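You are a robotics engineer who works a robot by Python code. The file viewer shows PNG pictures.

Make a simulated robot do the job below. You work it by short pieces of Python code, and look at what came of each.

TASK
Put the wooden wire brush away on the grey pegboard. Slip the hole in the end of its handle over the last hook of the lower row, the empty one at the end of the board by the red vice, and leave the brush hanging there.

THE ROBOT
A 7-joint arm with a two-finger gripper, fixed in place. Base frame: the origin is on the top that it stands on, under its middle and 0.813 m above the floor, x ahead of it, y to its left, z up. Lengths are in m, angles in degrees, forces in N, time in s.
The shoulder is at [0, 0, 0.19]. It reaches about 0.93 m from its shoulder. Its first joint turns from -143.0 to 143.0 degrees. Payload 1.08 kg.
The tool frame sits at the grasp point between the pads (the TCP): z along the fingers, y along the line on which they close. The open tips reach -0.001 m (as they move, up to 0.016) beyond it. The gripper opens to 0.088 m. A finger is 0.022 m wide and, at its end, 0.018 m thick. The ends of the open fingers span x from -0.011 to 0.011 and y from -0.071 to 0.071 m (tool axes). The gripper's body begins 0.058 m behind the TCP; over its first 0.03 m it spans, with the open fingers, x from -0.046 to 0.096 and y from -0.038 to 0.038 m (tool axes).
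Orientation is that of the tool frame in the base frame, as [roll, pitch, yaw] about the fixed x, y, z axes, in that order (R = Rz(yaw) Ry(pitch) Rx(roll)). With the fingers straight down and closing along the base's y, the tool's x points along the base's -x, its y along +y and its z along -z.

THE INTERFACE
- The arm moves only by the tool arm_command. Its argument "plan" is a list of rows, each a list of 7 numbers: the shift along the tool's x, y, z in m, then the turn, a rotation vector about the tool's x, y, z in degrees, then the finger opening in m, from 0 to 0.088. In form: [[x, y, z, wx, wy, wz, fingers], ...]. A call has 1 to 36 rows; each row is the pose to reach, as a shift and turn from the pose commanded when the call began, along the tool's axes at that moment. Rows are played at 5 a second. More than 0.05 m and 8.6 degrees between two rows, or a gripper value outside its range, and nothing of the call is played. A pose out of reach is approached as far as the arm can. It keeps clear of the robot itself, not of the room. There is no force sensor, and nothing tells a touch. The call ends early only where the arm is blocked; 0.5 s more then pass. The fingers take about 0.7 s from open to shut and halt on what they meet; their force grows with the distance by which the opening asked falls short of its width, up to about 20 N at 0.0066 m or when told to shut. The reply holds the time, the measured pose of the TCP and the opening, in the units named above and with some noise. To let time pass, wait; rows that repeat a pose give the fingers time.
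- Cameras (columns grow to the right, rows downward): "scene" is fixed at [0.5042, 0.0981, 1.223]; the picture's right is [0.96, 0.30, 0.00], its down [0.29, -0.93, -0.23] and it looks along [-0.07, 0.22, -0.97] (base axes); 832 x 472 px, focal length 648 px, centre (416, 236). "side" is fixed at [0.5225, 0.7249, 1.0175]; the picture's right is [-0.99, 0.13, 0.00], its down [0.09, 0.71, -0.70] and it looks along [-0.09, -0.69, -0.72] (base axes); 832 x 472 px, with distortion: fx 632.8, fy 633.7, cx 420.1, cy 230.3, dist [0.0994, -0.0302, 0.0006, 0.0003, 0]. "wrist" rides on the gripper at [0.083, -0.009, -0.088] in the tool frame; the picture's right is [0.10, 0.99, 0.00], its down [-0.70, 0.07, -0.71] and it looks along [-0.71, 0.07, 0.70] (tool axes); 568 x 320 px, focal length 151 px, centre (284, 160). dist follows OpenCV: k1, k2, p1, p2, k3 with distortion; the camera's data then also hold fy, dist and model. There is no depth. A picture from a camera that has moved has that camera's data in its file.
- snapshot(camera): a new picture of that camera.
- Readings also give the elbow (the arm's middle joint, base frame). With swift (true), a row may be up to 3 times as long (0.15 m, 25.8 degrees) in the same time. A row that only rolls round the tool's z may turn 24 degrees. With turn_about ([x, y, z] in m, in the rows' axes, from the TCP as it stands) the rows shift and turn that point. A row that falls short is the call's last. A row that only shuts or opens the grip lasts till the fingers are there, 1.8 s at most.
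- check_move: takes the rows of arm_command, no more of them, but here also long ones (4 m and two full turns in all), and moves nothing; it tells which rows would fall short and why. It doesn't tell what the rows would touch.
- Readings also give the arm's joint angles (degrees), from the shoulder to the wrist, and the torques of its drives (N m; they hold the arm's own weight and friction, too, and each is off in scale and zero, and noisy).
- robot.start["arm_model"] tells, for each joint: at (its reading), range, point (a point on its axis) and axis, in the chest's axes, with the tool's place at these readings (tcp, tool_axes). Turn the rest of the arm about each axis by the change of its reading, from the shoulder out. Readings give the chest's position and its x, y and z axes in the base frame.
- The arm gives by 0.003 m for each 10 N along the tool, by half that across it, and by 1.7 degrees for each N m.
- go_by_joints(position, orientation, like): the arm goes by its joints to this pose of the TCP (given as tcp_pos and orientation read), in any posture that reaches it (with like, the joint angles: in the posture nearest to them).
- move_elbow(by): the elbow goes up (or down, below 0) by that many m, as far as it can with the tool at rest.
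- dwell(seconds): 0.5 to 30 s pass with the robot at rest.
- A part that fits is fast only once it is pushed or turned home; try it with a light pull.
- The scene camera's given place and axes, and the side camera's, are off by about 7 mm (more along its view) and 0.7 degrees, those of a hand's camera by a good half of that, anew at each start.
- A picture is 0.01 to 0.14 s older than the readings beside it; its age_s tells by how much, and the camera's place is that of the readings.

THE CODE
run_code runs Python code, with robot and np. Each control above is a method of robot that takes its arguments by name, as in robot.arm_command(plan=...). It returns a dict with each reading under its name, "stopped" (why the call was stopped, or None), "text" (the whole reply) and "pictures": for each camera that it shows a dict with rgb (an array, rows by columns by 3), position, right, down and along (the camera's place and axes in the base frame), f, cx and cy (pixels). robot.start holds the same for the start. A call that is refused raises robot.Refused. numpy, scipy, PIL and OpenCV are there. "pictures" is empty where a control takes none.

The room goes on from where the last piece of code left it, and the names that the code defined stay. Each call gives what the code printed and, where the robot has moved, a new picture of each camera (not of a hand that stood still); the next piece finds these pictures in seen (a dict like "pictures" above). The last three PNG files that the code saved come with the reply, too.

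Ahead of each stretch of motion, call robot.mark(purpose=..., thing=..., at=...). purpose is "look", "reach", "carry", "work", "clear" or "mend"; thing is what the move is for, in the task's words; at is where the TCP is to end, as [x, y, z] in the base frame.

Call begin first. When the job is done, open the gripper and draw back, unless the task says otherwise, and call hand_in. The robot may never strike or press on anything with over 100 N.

Request:
begin()

```text
The code runs in /workdir/runs/start0.
time_s: 0.0
tcp_pos: [0.2782, -0.0042, 0.4227]
orientation: [180.0, 0.0, -179.9]
width: 0.088
joint angles: [0.4, -1.3, 0.2, 23.3, -0.5, 30.3, -0.4]
joint torques: [-0.26, -3.3, -0.27, -2.75, 0.02, 0.0, 0.04]
elbow: [0.0925, -0.0019, 0.6753]
chest position: [-0.0001, 0.0, 0.2757]
chest axes: [[1.0, 0.0, 0.0], [0.0, 1.0, 0.0], [0.0, 0.0, 1.0]]
at 0 s; pictures: scene, wrist, side
```

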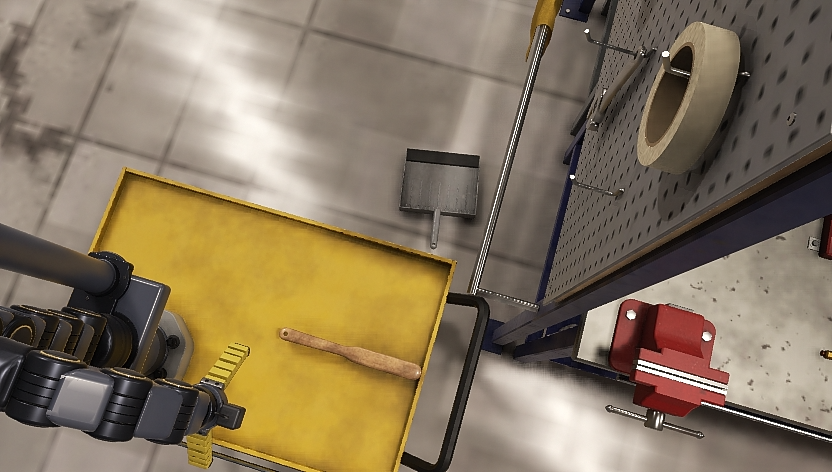

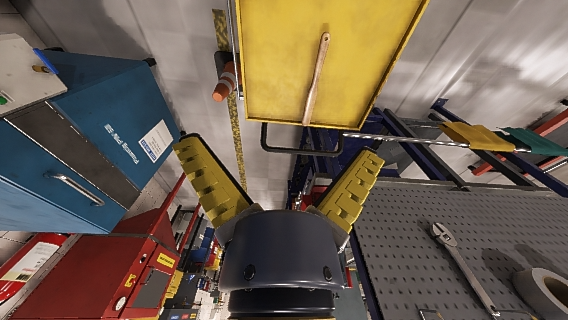

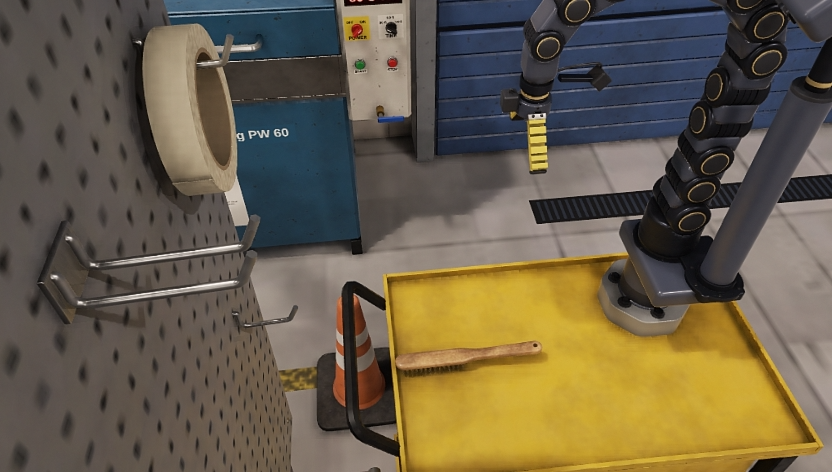

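```python
import numpy as np, cv2, json
from PIL import Image
print(robot.start.keys())
for k,v in robot.start.items():
    if k!='pictures': print(k, v)
for c,p in robot.start['pictures'].items():
    print(c, {k:(v if k!='rgb' else v.shape) for k,v in p.items()})
def crop(p,x0,y0,x1,y1,s,name):
    im=Image.fromarray(p['rgb'] if isinstance(p,dict) else p).crop((x0,y0,x1,y1)).resize(((x1-x0)*s,(y1-y0)*s),Image.BICUBIC)
    im.save(name)
P0=robot.start['pictures']
crop(P0['scene'],260,300,460,410,6,'a.png')
crop(P0['side'],380,310,560,400,6,'b.png')
crop(P0['scene'],520,0,832,330,4,'c.png')
```

```text
dict_keys(['stopped', 'text', 'time_s', 'tcp_pos', 'orientation', 'width', 'joint angles', 'joint torques', 'elbow', 'chest position', 'chest axes', 'pictures', 'arm_model'])
stopped None
text time_s: 0.0
tcp_pos: [0.2782, -0.0042, 0.4227]
orientation: [180.0, 0.0, -179.9]
width: 0.088
joint angles: [0.4, -1.3, 0.2, 23.3, -0.5, 30.3, -0.4]
joint torques: [-0.26, -3.3, -0.27, -2.75, 0.02, 0.0, 0.04]
elbow: [0.0925, -0.0019, 0.6753]
chest position: [-0.0001, 0.0, 0.2757]
chest axes: [[1.0, 0.0, 0.0], [0.0, 1.0, 0.0], [0.0, 0.0, 1.0]]
time_s 0.0
tcp_pos [0.2782, -0.0042, 0.4227]
orientation [180.0, 0.0, -179.9]
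width 0.088
joint angles [0.4, -1.3, 0.2, 23.3, -0.5, 30.3, -0.4]
joint torques [-0.26, -3.3, -0.27, -2.75, 0.02, 0.0, 0.04]
elbow [0.0925, -0.0019, 0.6753]
chest position [-0.0001, 0.0, 0.2757]
chest axes [[1.0, 0.0, 0.0], [0.0, 1.0, 0.0], [0.0, 0.0, 1.0]]
arm_model {'at': [0.41, -1.32, 0.24, 23.29, -0.48, 30.26, -0.39], 'range': [[-141.0, 141.0], [-24.0, 37.0], [-36.0, 36.0], [-17.0, 37.0], [-164.0, 164.0], [-39.0, 39.0], [-172.0, 172.0]], 'point': [[0.0, 0.0, -0.085], [-0.0039, 0.0, 0.1121], [-0.0116, -0.0001, 0.2239], [0.0922, -0.0023, 0.3969], [0.1483, -0.0026, 0.3977], [0.279, -0.0035, 0.3225], [0.279, -0.0035, 0.2625]], 'axis': [[0.0, 0.0, -1.0], [0.0216, 2.9999, 0.0], [1.9952, -0.0144, 0.1379], [0.0266, 3.9998, 0.0331], [0.9999, -0.0068, 0.0141], [0.0203, 2.9999, -0.0001], [0.0003, 0.0, -1.0]], 'slides': [False, False, False, False, False, False, False], 'tcp': [0.279, -0.0035, 0.1476], 'tool_axes': [[-1.0, 0.0, -0.0003], [0.0, 1.0, 0.0], [0.0003, 0.0, -1.0]]}
scene {'position': array([0.5042, 0.0981, 1.223 ]), 'right': array([0.9551, 0.2964, 0.    ]), 'down': array([ 0.2887, -0.9303, -0.2263]), 'along': array([-0.0671,  0.2161, -0.9741]), 'f': 648.4, 'cx': 416.0, 'cy': 236.0, 'age_s': 0.026, 'rgb': (472, 832, 3)}
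wrist {'position': array([ 0.197 , -0.0115,  0.5105]), 'right': array([-0.1024,  0.9947, -0.0016]), 'down': array([0.7007, 0.0732, 0.7096]), 'along': array([ 0.706 ,  0.0716, -0.7046]), 'f': 151.4, 'cx': 284.0, 'cy': 160.0, 'age_s': 0.049, 'rgb': (320, 568, 3)}
side {'position': array([0.5225, 0.7249, 1.0175]), 'right': array([-0.9921,  0.1256,  0.    ]), 'down': array([ 0.0901,  0.7115, -0.6969]), 'along': array([-0.0875, -0.6914, -0.7172]), 'f': 632.8, 'cx': 420.1, 'cy': 230.3, 'fy': 633.7, 'dist': array([ 0.0994, -0.0302,  0.0006,  0.0003,  0.    ]), 'model': 'radial', 'age_s': 0.038, 'rgb': (472, 832, 3)}
at 0 s; pictures: a.png, b.png, c.png
```

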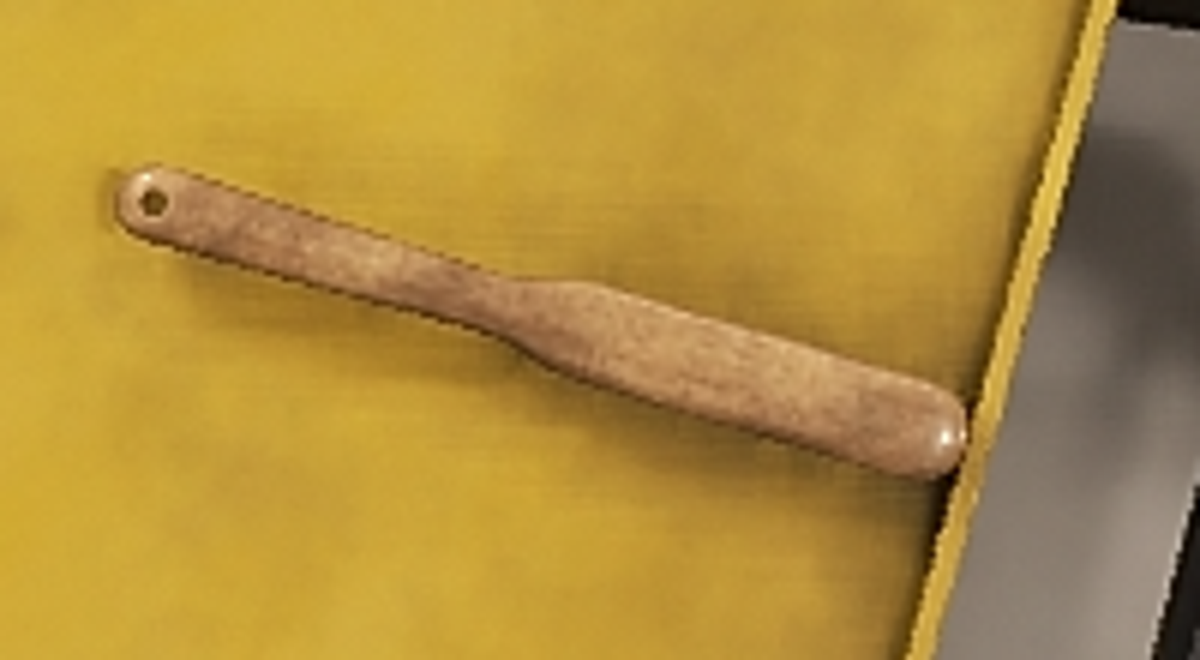

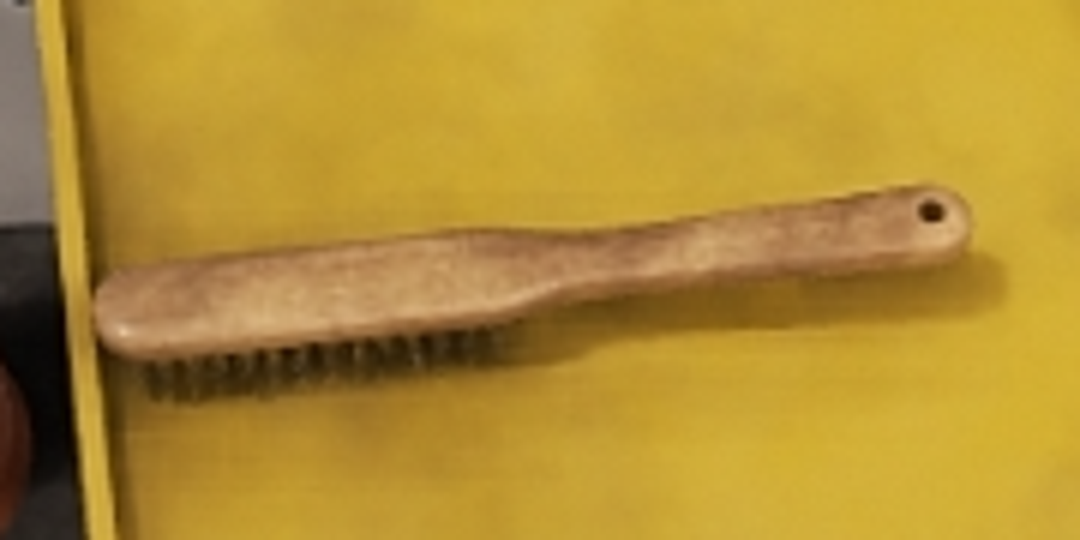

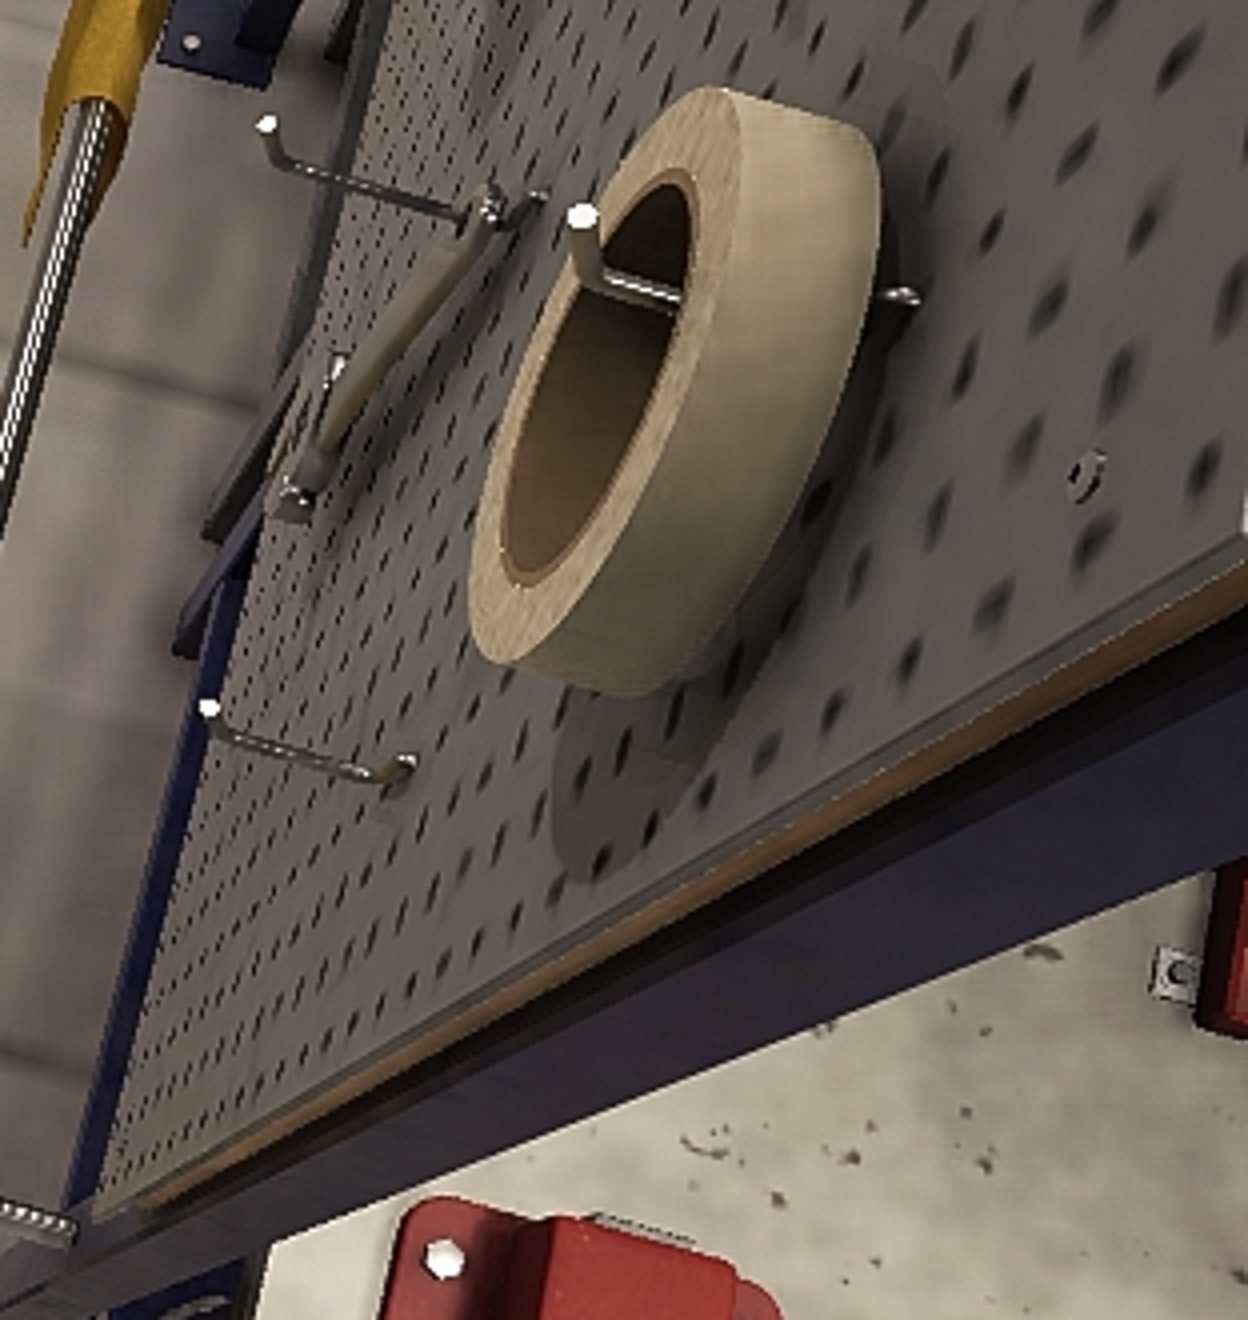

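```python
crop(P0['side'],210,280,330,360,10,'a.png')
crop(P0['wrist'],0,0,568,320,3,'b.png')
crop(P0['scene'],555,160,645,215,12,'c.png')
```

```text
at 0 s; pictures: a.png, b.png, c.png
```

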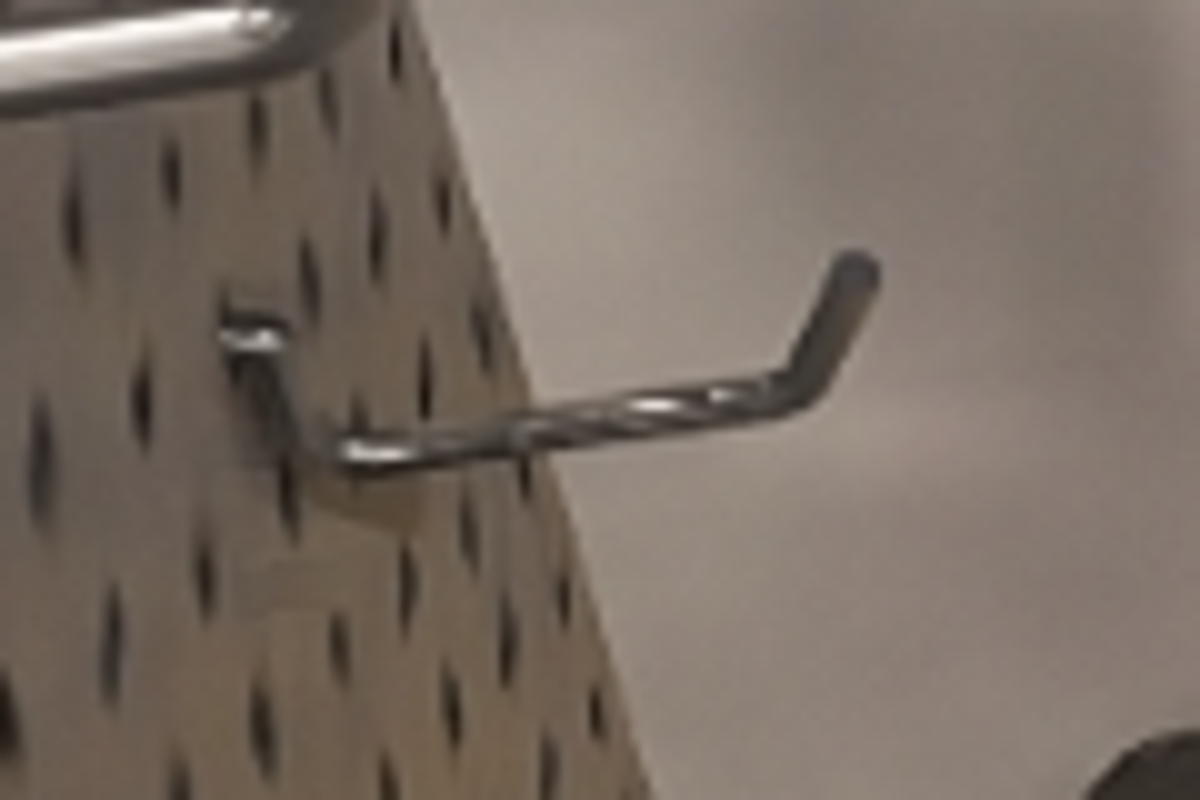

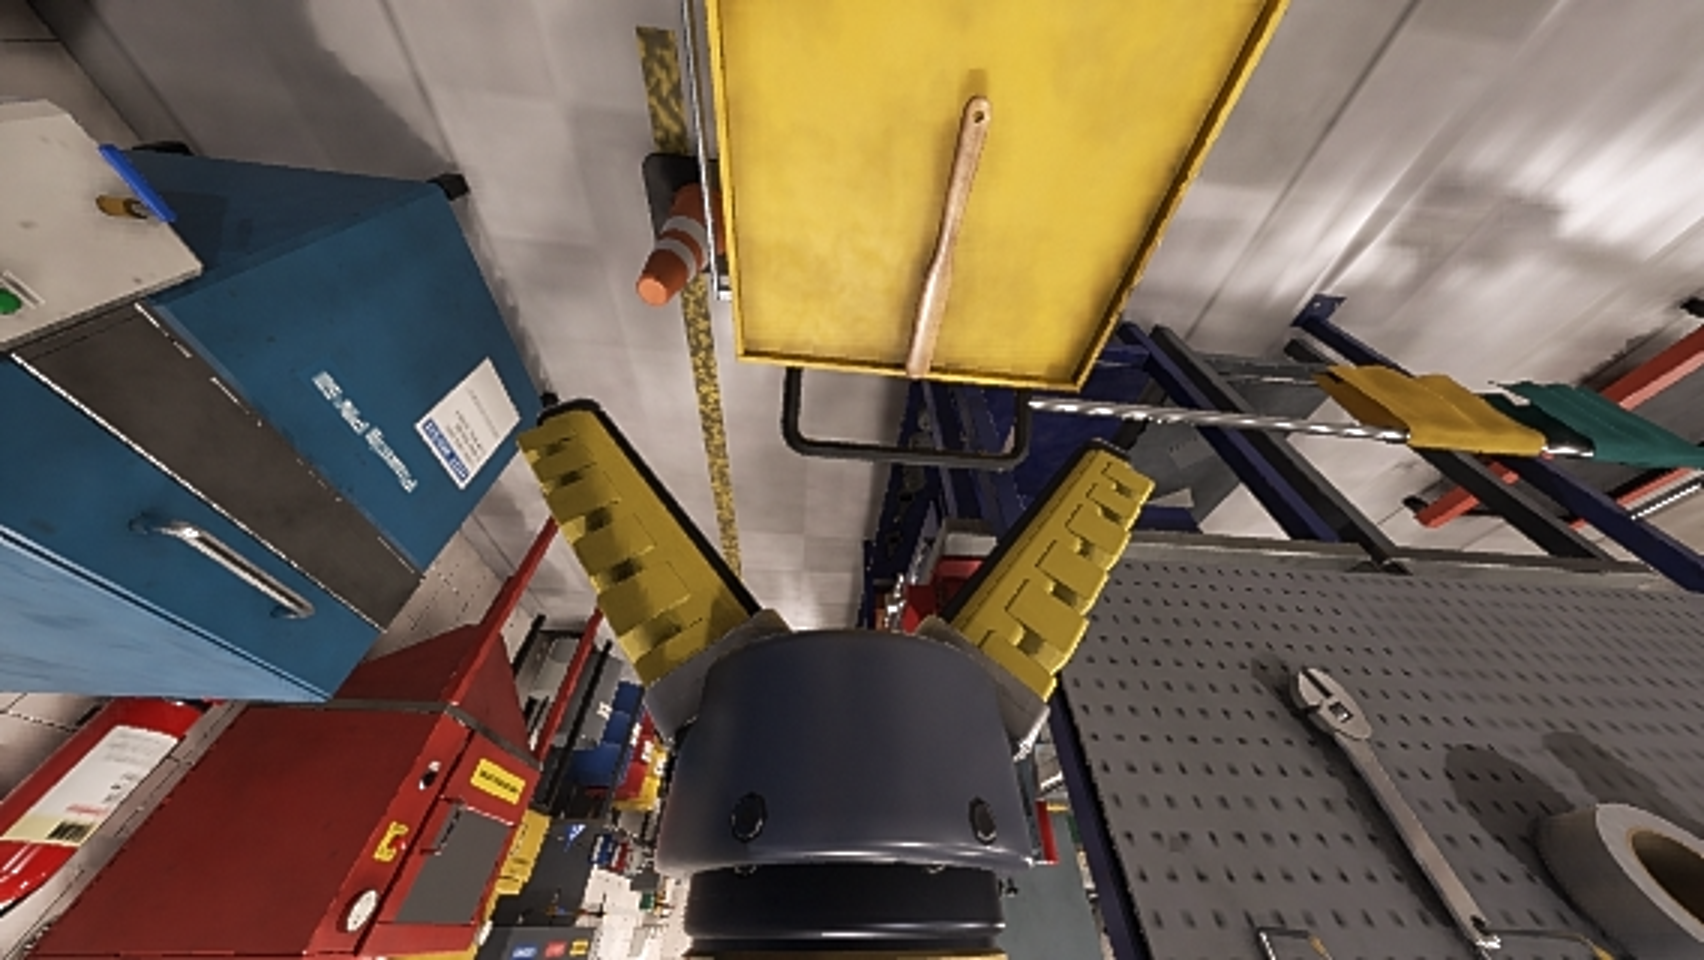

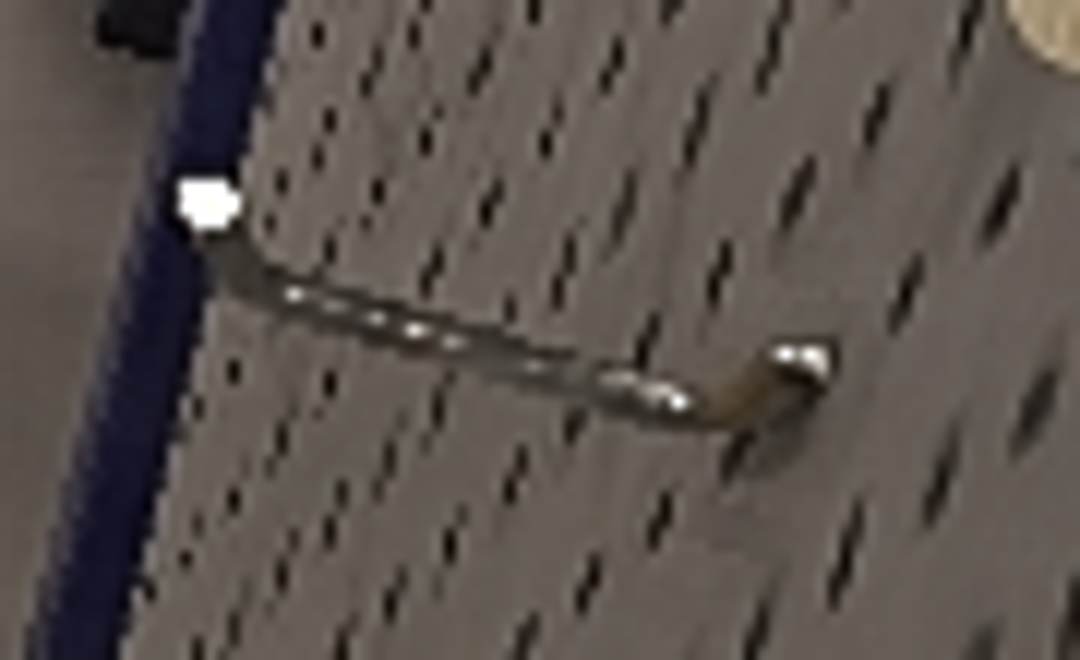

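```python
from scipy.spatial.transform import Rotation as Rot
from scipy.optimize import least_squares
np.set_printoptions(precision=4,suppress=True,linewidth=160)
def camR(p):
    M=np.array([p['right'],p['down'],p['along']],float).T
    U,S,Vt=np.linalg.svd(M); return U@Vt
def ray(p,uv):
    fx=p['f']; fy=p.get('fy',fx)
    if 'dist' in p:
        K=np.array([[fx,0,p['cx']],[0,fy,p['cy']],[0,0,1]])
        xy=cv2.undistortPoints(np.array([[uv]],float),K,np.array(p['dist'],float))[0,0]
    else: xy=np.array([(uv[0]-p['cx'])/fx,(uv[1]-p['cy'])/fy])
    d=camR(p)@np.array([xy[0],xy[1],1.]); return np.array(p['position'],float),d/np.linalg.norm(d)
def proj(p,X):
    X=np.atleast_2d(X); q=(X-np.array(p['position']))@camR(p)
    x=q[:,0]/q[:,2]; y=q[:,1]/q[:,2]
    if 'dist' in p:
        k1,k2,p1,p2,k3=p['dist']; r2=x*x+y*y; g=1+k1*r2+k2*r2**2+k3*r2**3
        x,y=x*g+2*p1*x*y+p2*(r2+2*x*x), y*g+p1*(r2+2*y*y)+2*p2*x*y
    return np.stack([p['f']*x+p['cx'],p.get('fy',p['f'])*y+p['cy']],1)
def tri(obs):
    A=np.zeros((3,3));b=np.zeros(3)
    rs=[ray(p,uv) for p,uv in obs]
    for o,d in rs:
        M=np.eye(3)-np.outer(d,d);A+=M;b+=M@o
    X=np.linalg.solve(A,b)
    return X,[round(float(np.linalg.norm(np.cross(X-o,d))),4) for o,d in rs]
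def onz(p,uv,z):
    o,d=ray(p,uv); return o+d*(z-o[2])/d[2]
sc,sd,wr=P0['scene'],P0['side'],P0['wrist']
pts={'tip':((572.5,176.9),(295.7,307)),'bend':((575.8,183.5),(290.5,319)),'root':((614.6,194.3),(241.5,326)),'top':((622,189.7),(235.5,313.4)),
'hole':((260+153/6,300+202/6),(380+931/6,310+210/6)),'end':((260+950/6,300+437/6),(380+110/6,310+310/6)),
'cartFL':((455.5,261.5),(402,472)),'cartBL':((124,168),(822,447)),'tapetip':((665.3,54),(230,36))}
for k,(a,b) in pts.items(): print(k,tri([(sc,a),(sd,b)]))
print(tri([(sc,pts['hole'][0]),(sd,pts['hole'][1]),(wr,(979/3,117/3))]))
print(tri([(sd,pts['hole'][1]),(wr,(979/3,117/3))]))
print(tri([(sc,pts['hole'][0]),(wr,(979/3,117/3))]))
print(proj(sc,[robot.start['tcp_pos']]),proj(sd,[robot.start['tcp_pos']]))
```

```text
tip (array([0.5955, 0.3593, 0.5536]), [0.0049, 0.0049])
bend (array([0.6029, 0.3594, 0.5368]), [0.0053, 0.0053])
root (array([0.6471, 0.3603, 0.5355]), [0.0052, 0.0052])
top (array([0.649 , 0.3602, 0.5549]), [0.0055, 0.0055])
hole (array([0.2495, 0.1178, 0.0715]), [0.008, 0.008])
end (array([0.4926, 0.1221, 0.0726]), [0.0085, 0.0085])
cartFL (array([0.5027, 0.3241, 0.0995]), [0.0043, 0.0043])
cartBL (array([-0.1645,  0.3261,  0.0286]), [0.0051, 0.0051])
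tapetip (array([0.5963, 0.3579, 0.8214]), [0.0044, 0.0044])
(array([0.2419, 0.1052, 0.0436]), [0.0154, 0.0092, 0.0097])
(array([0.2364, 0.0973, 0.0425]), [0.0042, 0.0042])
(array([ 0.2424,  0.1136, -0.0154]), [0.0056, 0.0056])
[[209.417  413.0967]] [[520.7587 145.9361]]
at 0 s; pictures: none, as the robot has not moved
```

```python
r=robot.snapshot(camera='side'); print(r.keys(), r['text'])
def avg(cam,n=6):
    rs=[robot.snapshot(camera=cam) for i in range(n)]
    ps=[r['pictures'][cam] for r in rs]
    p=dict(ps[-1]); p['rgb']=np.mean([q['rgb'].astype(float) for q in ps],0).round().astype(np.uint8)
    for k in ('position','right','down','along'): p[k]=np.mean([q[k] for q in ps],0)
    if 'tcp_pos' in rs[0]:
        p['tcp']=np.mean([r['tcp_pos'] for r in rs],0)
        p['R']=Rot.from_euler('xyz',[r['orientation'] for r in rs],degrees=True).mean().as_matrix()
    return p
A0={c:avg(c) for c in ('scene','side','wrist')}
print({k:v for k,v in A0['wrist'].items() if k!='rgb'})
crop(A0['scene'],0,0,832,472,2,'a.png')
crop(A0['side'],0,0,832,472,2,'b.png')
crop(A0['side'],480,40,640,190,7,'c.png')
```

```text
dict_keys(['stopped', 'text', 'taken', 'pictures']) taken
{'position': array([ 0.197 , -0.0115,  0.5105]), 'right': array([-0.1024,  0.9947, -0.0016]), 'down': array([0.7007, 0.0732, 0.7096]), 'along': array([ 0.706 ,  0.0716, -0.7046]), 'f': 151.4, 'cx': 284.0, 'cy': 160.0, 'age_s': 0.049}
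at 0 s; pictures: a.png, b.png, c.png
```

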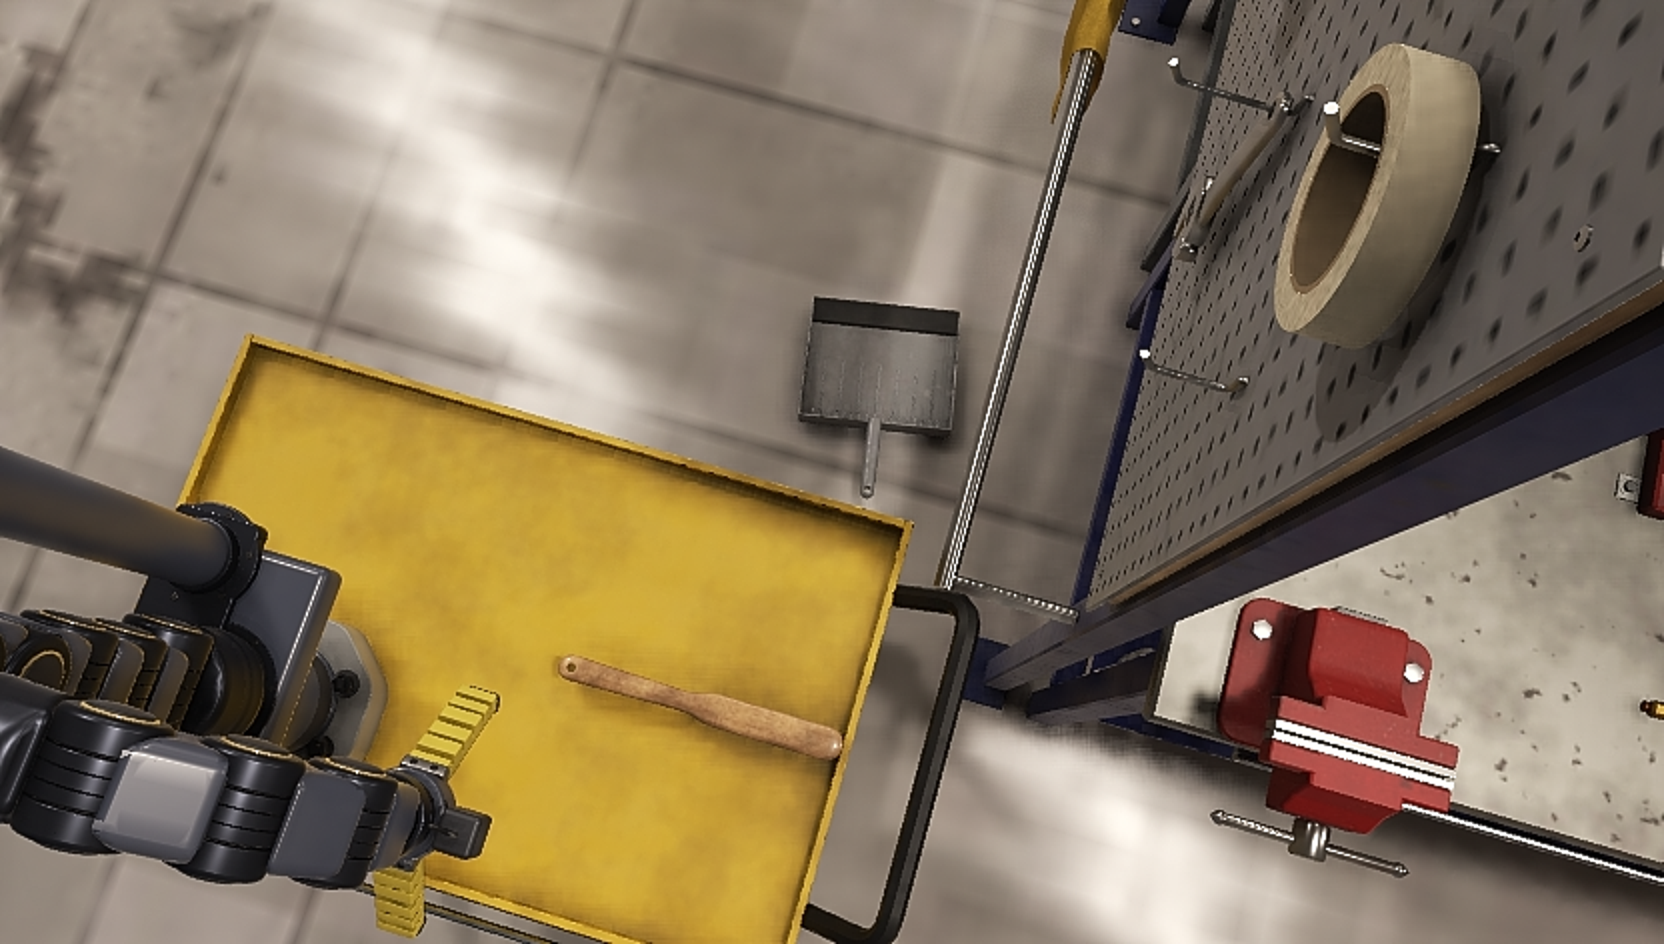

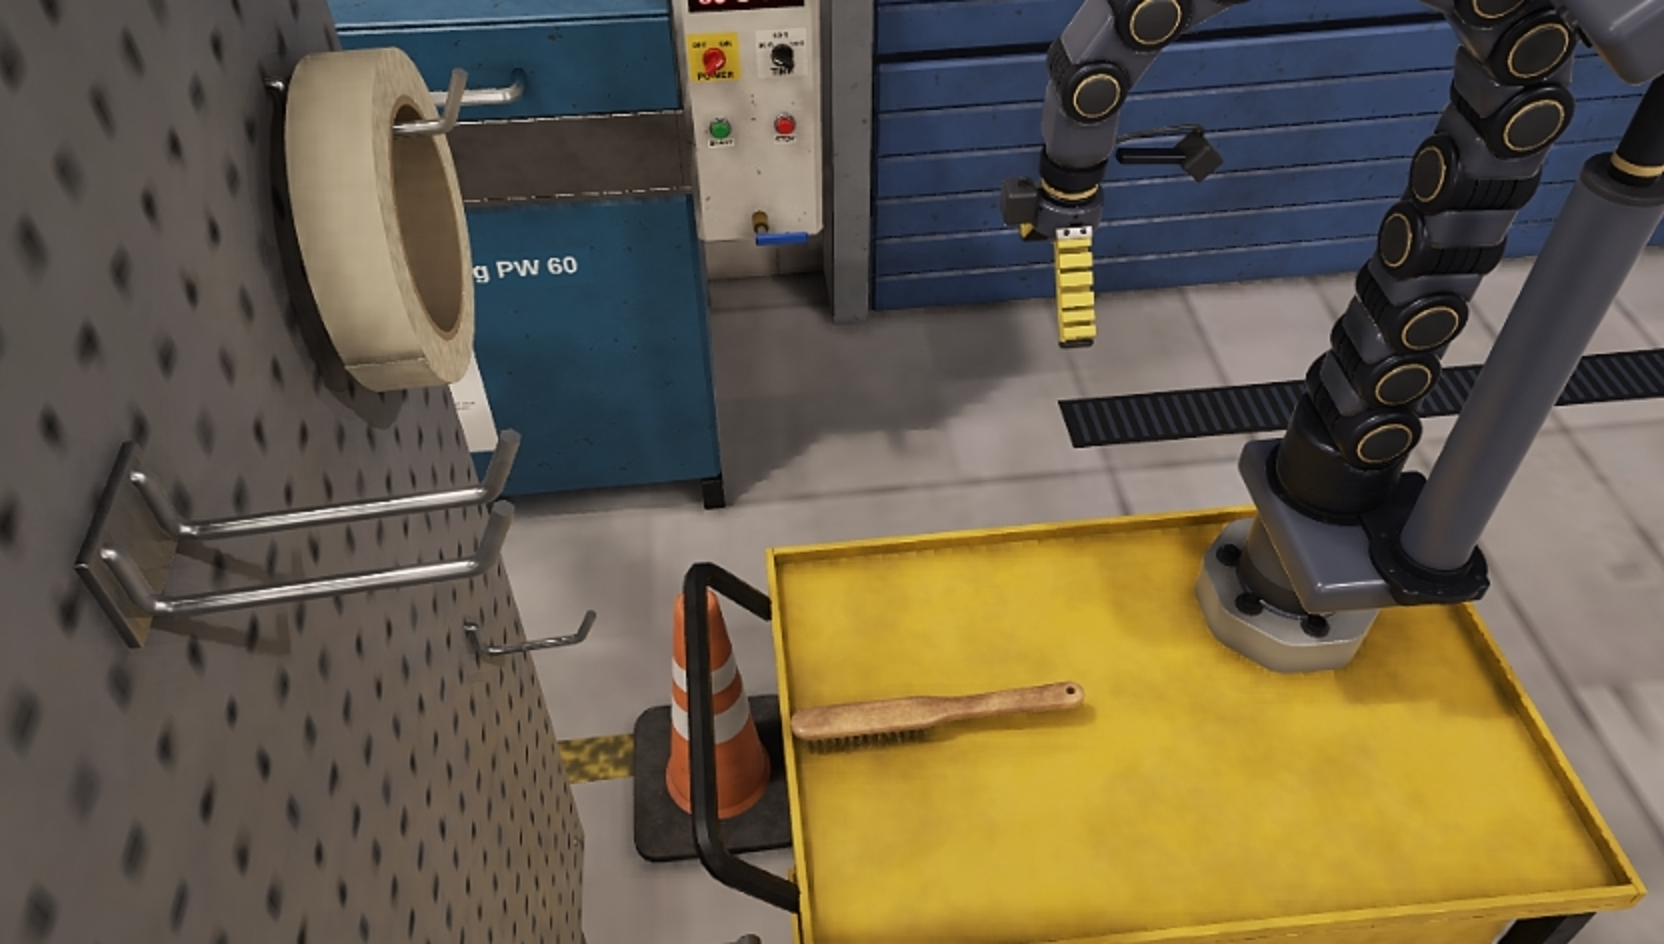

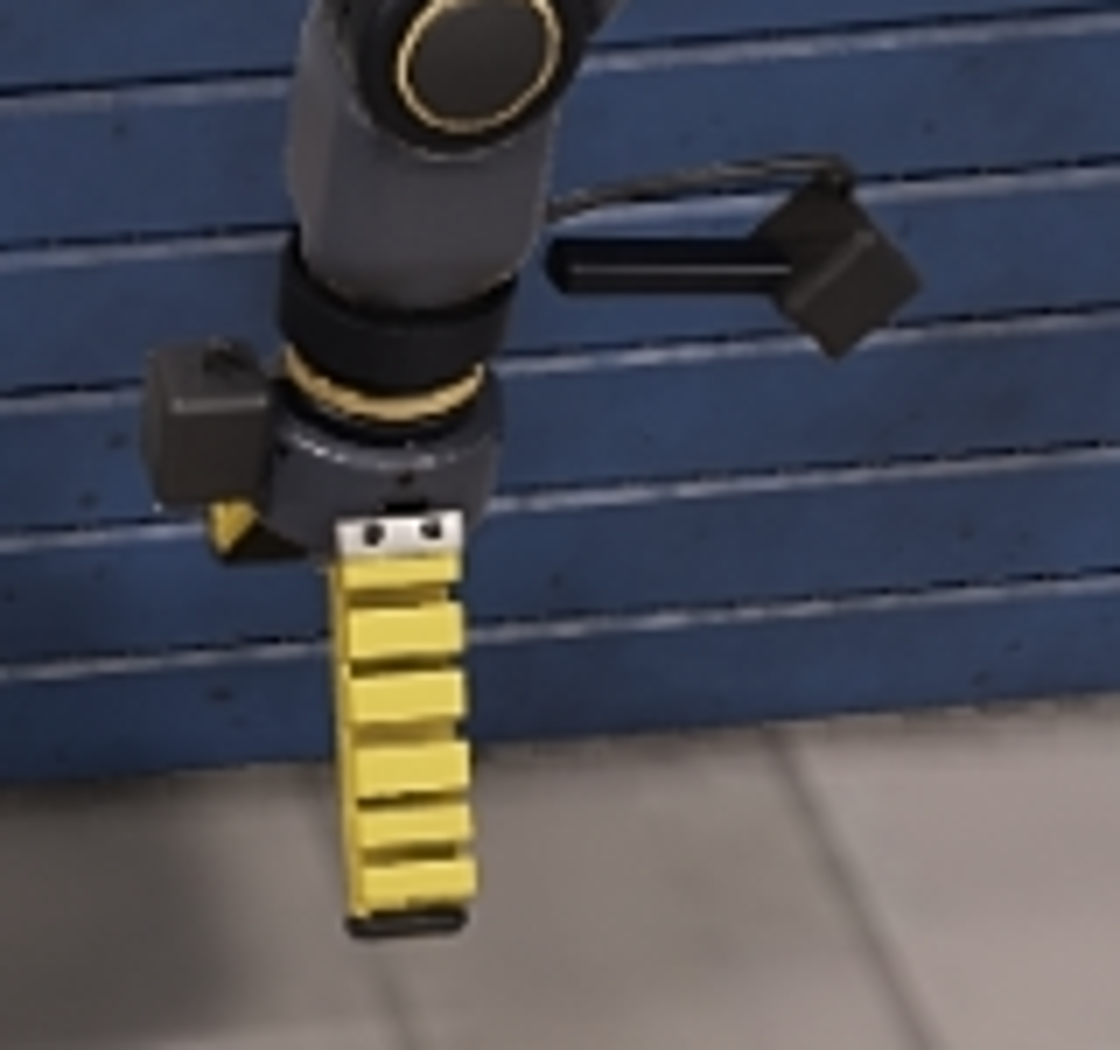

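```python
from PIL import ImageDraw
def sheet(items,name,half=16,s=10,cols=4):
    W=2*half*s; rows=(len(items)+cols-1)//cols
    S=Image.new('RGB',(cols*W,rows*W))
    for i,(lab,p,uv) in enumerate(items):
        x0=int(round(uv[0]))-half;y0=int(round(uv[1]))-half
        im=Image.fromarray(p['rgb']).crop((x0,y0,x0+2*half,y0+2*half)).resize((W,W),Image.BICUBIC)
        d=ImageDraw.Draw(im); x=(uv[0]-x0)*s;y=(uv[1]-y0)*s
        for a,b in ((-14,-4),(4,14)):
            d.line((x+a,y,x+b,y),fill=(0,255,255));d.line((x,y+a,x,y+b),fill=(0,255,255))
        d.text((3,3),f'{lab} {uv[0]:.1f},{uv[1]:.1f}',fill=(0,255,0)); d.rectangle((0,0,W-1,W-1),outline=(255,255,255))
        S.paste(im,((i%cols)*W,(i//cols)*W))
    S.save(name)
sc,sd,wr=A0['scene'],A0['side'],A0['wrist']
sheet([('FL sc',sc,(456.5,260.8)),('FL wr',wr,(360.5,130.7)),('FR sd',sd,(383,274)),('FR wr',wr,(245.5,120)),
('BL sc',sc,(123.5,167)),('BL sd',sd,(823,446)),('fing sc',sc,(243,344.5)),('fing sd',sd,(538,172.5)),
('wtip sc',sc,(587,31)),('ttip sc',sc,(665.3,54)),('ttip sd',sd,(230,36)),('wtip sd',sd,(374,469)),
('root wr',wr,(421,311)),('cone sd',sd,(348,298)),('cone wr',wr,(218,96.5)),('hole wr',wr,(326.3,39))],'a.png')
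```

```text
at 0 s; pictures: a.png
```

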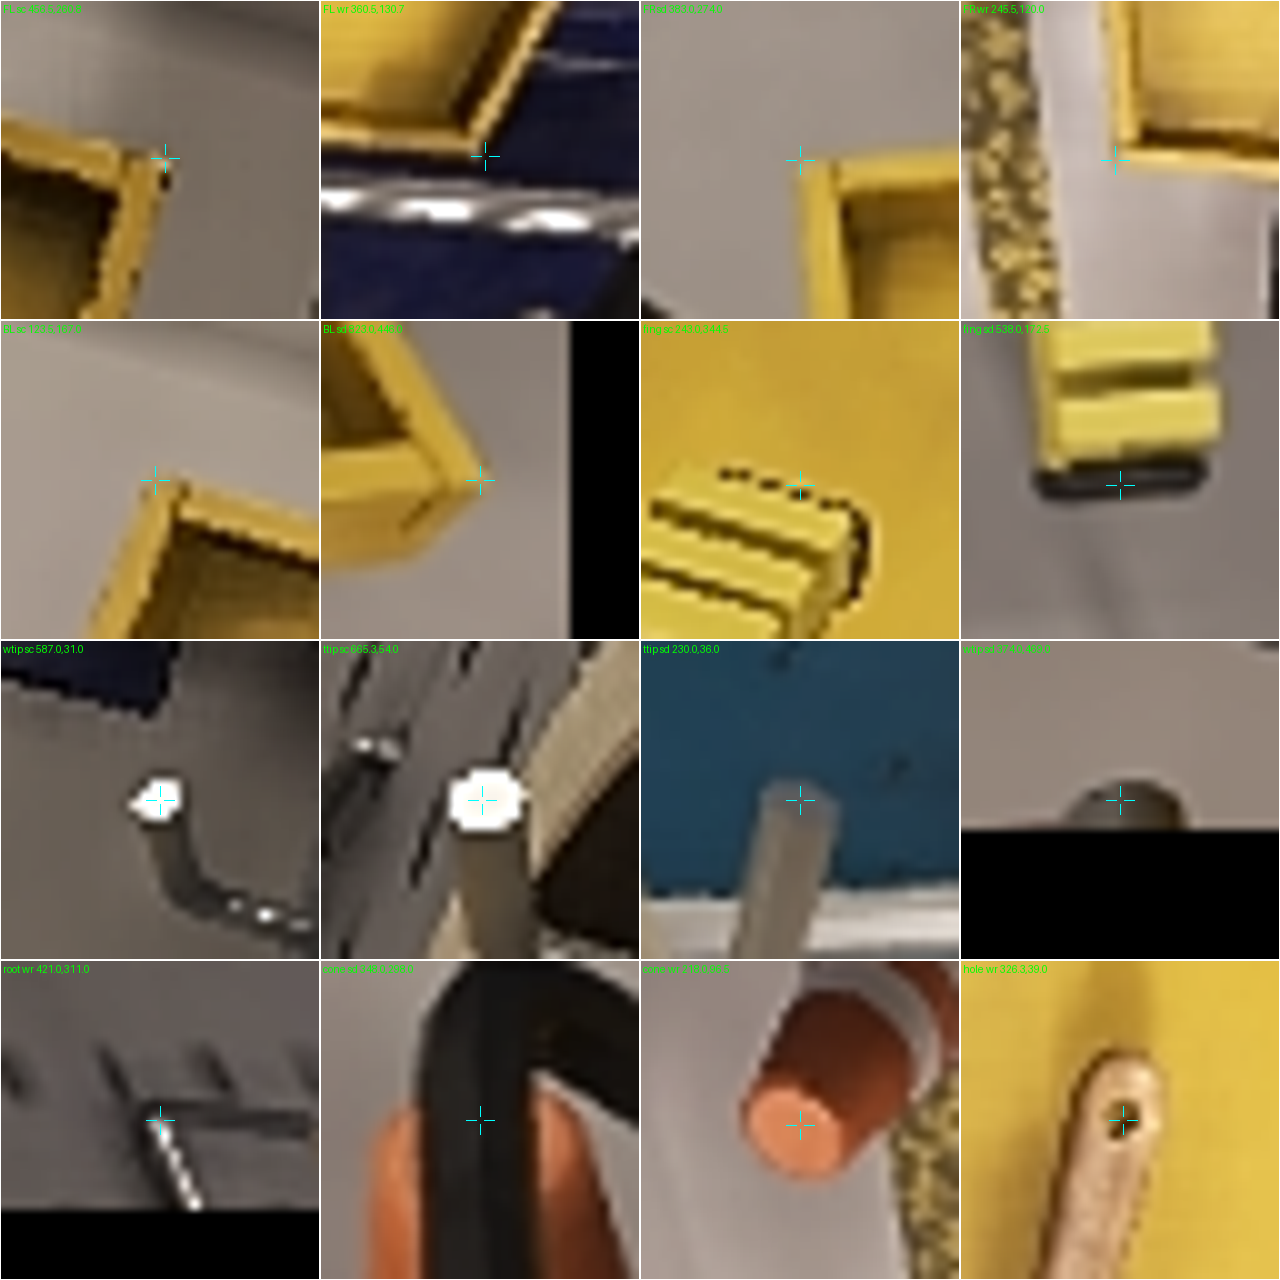

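```python
def pose_of(r): return np.array(r['tcp_pos'],float),Rot.from_euler('xyz',r['orientation'],degrees=True).as_matrix()
T0,R0=pose_of(robot.start)
print(R0.T@(wr['position']-T0), R0.T@camR(wr))
def adj(p,d):
    q=dict(p); R=camR(p); q['position']=np.array(p['position'])+R@d[:3]
    R2=R@Rot.from_rotvec(d[3:6]).as_matrix(); q['right'],q['down'],q['along']=R2.T; return q
OBS=[('FL','scene',sc,(456.5,260.8),.5),('FL','wrist',wr,(360.2,130.4),.5),('FR','side',sd,(383,274.3),.5),('FR','wrist',wr,(245.7,120.2),.5),
('BL','scene',sc,(123.2,167),.5),('BL','side',sd,(823.3,446.3),.5),('fing','scene',sc,(242,344.7),1),('fing','side',sd,(538,172.5),1),
('ttip','scene',sc,(665.6,54),.4),('ttip','side',sd,(230,36),.5),
('tip','scene',sc,(572.5,176.9),.4),('tip','side',sd,(295.7,307),.4),
('bend','scene',sc,(575.8,183.5),.6),('bend','side',sd,(290.5,319),.6),
('root','scene',sc,(614.6,194.3),1),('root','side',sd,(241.5,326),1),('root','wrist',wr,(420.5,310.3),1),
('hole','scene',sc,(285.5,333.7),.3),('hole','side',sd,(535.2,345),.3),('hole','wrist',wr,(326.2,39),.4),
('end','scene',sc,(420.5,373),1),('end','side',sd,(396.3,362),1),('end','wrist',wr,(305.3,126),1)]
def extra0(X):
    r=[(X['FL'][2]-X['FR'][2])/.0005,(X['FL'][2]-X['BL'][2])/.0005,np.dot(X['FL']-X['FR'],X['FL']-X['BL'])/.0004]
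    r+=list((X['fing']-(T0+R0@np.array([0,.058,-.002])))/np.array([.001,.005,.002]))
    r+=[(X['ttip'][1]-X['tip'][1])/.003]
    return r
def bundle(OBS,extra,verbose=True):
    names=sorted({o[0] for o in OBS}); cams=['scene','side','wrist']
    X0=[]
    for n in names:
        ob=[(o[2],o[3]) for o in OBS if o[0]==n]
        X0.append(tri(ob)[0] if len(ob)>1 else INIT[n])
    sig={'scene':[.005,.005,.009,.008,.008,.008],'side':[.005,.005,.009,.008,.008,.008],'wrist':[.003,.003,.004,.005,.005,.005]}
    def un(x): return {c:x[6*i:6*i+6] for i,c in enumerate(cams)},{n:x[18+3*i:21+3*i] for i,n in enumerate(names)}
    def f(x):
        D,X=un(x); r=[]
        for n,c,p,uv,s in OBS: r+=list((proj(adj(p,D[c]),X[n])[0]-uv)/s)
        for c in cams: r+=list(D[c]/sig[c])
        return np.array(r+extra(X))
    s=least_squares(f,np.r_[np.zeros(18),np.ravel(X0)],x_scale=.01)
    D,X=un(s.x); C=np.linalg.inv(s.jac.T@s.jac); sD,sX=un(np.sqrt(np.diag(C)))
    if verbose:
        print('cost',s.cost)
        for c in cams: print(c,D[c][:3],np.degrees(D[c][3:]),'+-',sD[c][:3])
        for n in names: print(n,X[n],'+-',sX[n])
        print([(o[0],o[1],np.round(s.fun[2*i:2*i+2]*o[4],1).tolist()) for i,o in enumerate(OBS) if np.abs(s.fun[2*i:2*i+2]).max()>1.5])
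    return D,X
INIT={}
D,X=bundle(OBS,extra0)
```

```text
[ 0.0812 -0.0072 -0.0878] [[ 0.1007 -0.7009 -0.7061]
 [ 0.9949  0.072   0.0703]
 [ 0.0016 -0.7096  0.7046]]
cost 10.304023005074505
scene [-0.0056  0.0073 -0.0028] [-0.631  -0.4107  0.7714] +- [0.0032 0.0035 0.0059]
side [ 0.0001  0.0033 -0.0026] [-0.0526 -0.5077 -0.5383] +- [0.0032 0.0033 0.0066]
wrist [-0.0017 -0.0008 -0.0013] [ 0.1306  0.0189 -0.0239] +- [0.0026 0.0025 0.0022]
BL [-0.1817  0.3131  0.008 ] +- [0.0046 0.0041 0.0052]
FL [0.5007 0.318  0.008 ] +- [0.003  0.0038 0.0052]
FR [ 0.5037 -0.1256  0.008 ] +- [0.003  0.0041 0.0052]
bend [0.6067 0.3479 0.5126] +- [0.0027 0.0032 0.0028]
end [0.4945 0.0978 0.0249] +- [0.0029 0.0034 0.0058]
fing [0.2783 0.0646 0.4251] +- [0.001  0.0027 0.0019]
hole [0.2386 0.0952 0.0334] +- [0.002  0.003  0.0049]
root [0.6529 0.3489 0.5099] +- [0.0031 0.0033 0.0028]
tip [0.599  0.3479 0.5304] +- [0.0026 0.0031 0.0027]
ttip [0.6002 0.3478 0.8112] +- [0.0026 0.0032 0.0033]
[]
at 0 s; pictures: none, as the robot has not moved
```

```python
from scipy.spatial.transform import Slerp
Cp=np.array([0.279,-0.0037,0.423]); CR=np.array([[-1.,0,0],[0,1,0],[0,0,-1]])
RD=CR.copy()
def Rz(a): return Rot.from_euler('z',a,degrees=True).as_matrix()
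def Ry(a): return Rot.from_euler('y',a,degrees=True).as_matrix()
def Rx(a): return Rot.from_euler('x',a,degrees=True).as_matrix()
def Rhang(phi,yaw=0): return Rz(yaw)@Ry(-phi)@Rz(180)@RD
def rows_of(poses):
    return [list(map(float,np.r_[CR.T@(p-Cp),Rot.from_matrix(CR.T@R).as_rotvec(degrees=True),w])) for p,R,w in poses]
print(Rhang(30))
tip=X['tip']; d=0.072
poses=[(np.array([.31,.096,.13]),RD,.06),(np.array([.31,.096,.035]),RD,.06),(np.array([.31,.096,.15]),RD,.02),
(np.array([.34,.17,.33]),Rz(70)@RD,.02),(np.array([.42,.28,.48]),Rhang(15,-40),.02)]
for phi,h in ((28,tip+[-.02,0,.03]),(28,tip),(55,X['bend']),(85,X['bend']+[.01,0,0]),(90,X['bend']+[.02,0,0])):
    R=Rhang(phi); poses.append((h-R[:,0]*d,R,.02))
poses.append((poses[-1][0]-[.1,0,0],R,.06))
print(robot.check_move(plan=rows_of(poses))['text'])
```

```text
[[ 0.866 -0.     0.5  ]
 [-0.    -1.     0.   ]
 [ 0.5   -0.    -0.866]]
would fall short: row 5, 6, 7, 8 (row 5: joint 6 at its end (1 is at the shoulder); short by 0.053 m and 18.0 degrees; another posture of the arm reaches the last pose)
at 0 s; pictures: scene, wrist, side
```

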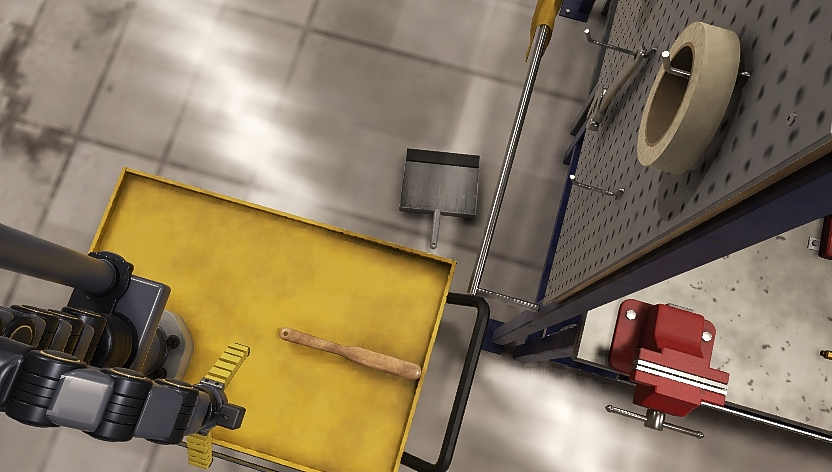

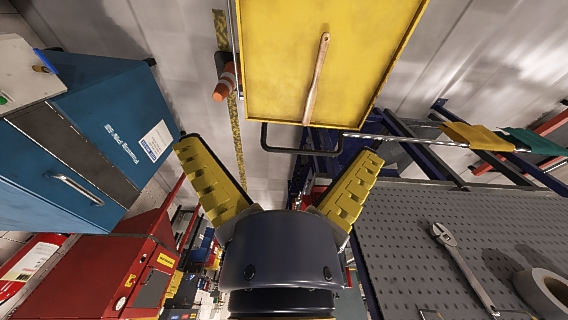

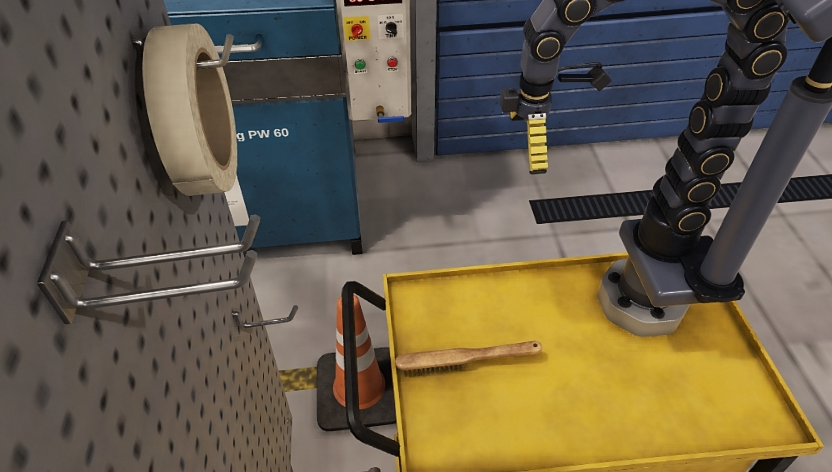

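```python
AM=robot.start['arm_model']; chest=np.array([0,0,0.2757])
def fk(q):
    R=np.eye(3); t=np.zeros(3); pts=[]
    for i in range(7):
        a=np.array(AM['axis'][i]); p=np.array(AM['point'][i]); pts.append(R@p+t+chest)
        Ri=Rot.from_rotvec(a*np.radians(q[i]-AM['at'][i])).as_matrix()
        t=t+R@(p-Ri@p); R=R@Ri
    return R@np.array(AM['tcp'])+t+chest, R@np.array(AM['tool_axes']).T, np.array(pts)
lo,hi=np.array(AM['range']).T
gain=np.linalg.norm(AM['axis'],axis=1)
def ik(p,R,q0,wreg=1e-4):
    def f(q):
        pp,RR,_=fk(q); return np.r_[(pp-p)*10,Rot.from_matrix(RR@R.T).as_rotvec(),wreg*(q-q0)*gain]
    s=least_squares(f,np.clip(q0,lo+.01,hi-.01),bounds=(lo,hi)); return s.x,np.abs(s.fun[:6]).max()
q=np.array(AM['at'])
def dense(poses,p0,R0_,w0,n=6):
    out=[]
    for p,R,w in poses:
        sl=Slerp([0,1],Rot.from_matrix([R0_,R]))
        for s in np.linspace(0,1,n+1)[1:]: out.append((p0+(p-p0)*s,sl(s).as_matrix(),w0+(w-w0)*s))
        p0,R0_,w0=p,R,w
    return out
for i,(p,R,w) in enumerate(dense(poses,Cp,CR,.088)):
    q,e=ik(p,R,q)
    if i%6==5: print(i//6+1,p,np.round(q,1),round(e,4),fk(q)[2][3])
for k in (4,5,6,7,8,9):
    print(k,robot.check_move(plan=rows_of(poses[:3]+[poses[3],poses[k]]))['text'])
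```

```text
1 [0.31  0.096 0.13 ] [-13.6  15.1  -3.8  24.4   8.9  12.3  11.9] 0.0 [0.2609 0.0856 0.4996]
2 [0.31  0.096 0.035] [-12.3  21.1  -4.7  21.4   8.2  10.3  13.7] 0.0 [0.2814 0.089  0.4088]
3 [0.31  0.096 0.15 ] [-13.8  13.9  -3.7  24.8   8.7  13.1  12. ] 0.0 [0.2532 0.0839 0.5174]
4 [0.34 0.17 0.33] [-27.5   7.1   0.8  18.9  -1.5  27.7 -42.9] 0.0 [0.1841 0.0903 0.6038]
5 [0.42 0.28 0.48] [ -39.1   11.9   -1.8    1.9  -15.6   39.  -110. ] 0.2334 [0.1891 0.1666 0.5453]
6 [0.5155 0.3479 0.5266] [ -36.9   13.9   -2.1    0.2  -13.7   27.7 -149. ] 0.4567 [0.2058 0.1695 0.5184]
7 [0.5355 0.3479 0.4966] [ -35.7   15.1   -1.9    0.2  -13.2   26.3 -149.3] 0.4606 [0.2162 0.169  0.501 ]
8 [0.5654 0.3479 0.4536] [ -36.2   17.9   -3.4    0.5  -26.9   20.5 -145.3] 0.234 [0.2204 0.1851 0.4587]
9 [0.6104 0.3479 0.4409] [ -34.    20.7   -4.     0.7  -41.8   12.4 -138.2] 0.3452 [0.2311 0.1832 0.4148]
10 [0.6267 0.3479 0.4406] [ -33.    21.1   -3.1    0.3  -37.9   10.9 -143.7] 0.4376 [0.2377 0.1756 0.4095]
11 [0.5267 0.3479 0.4406] [ -43.5   20.7   -6.8    4.1  -76.1   18.5 -103.3] 0.0326 [0.185  0.2283 0.4141]
4 would fall short: row 5 (row 5: joint 6 at its end (1 is at the shoulder); short by 0.053 m and 18.0 degrees; no clear posture reaches the last pose from here; it does with the tool turned by [11.0, -9.0, 4.0] degrees about the base axes)
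5 would fall short: row 5 (row 5: joint 6 at its end (1 is at the shoulder); short by 0.113 m and 39.0 degrees; no clear posture reaches the last pose from here; it does with the tool turned by [19.0, -21.0, 10.0] degrees about the base axes)
6 would fall short: row 5 (row 5: joint 6 at its end (1 is at the shoulder); short by 0.102 m and 36.0 degrees; no clear posture reaches the last pose from here; it does with the tool turned by [19.0, -21.0, 10.0] degrees about the base axes)
7 every row is in reach
8 every row is in reach
9 every row is in reach
at 0 s; pictures: scene, wrist, side
```

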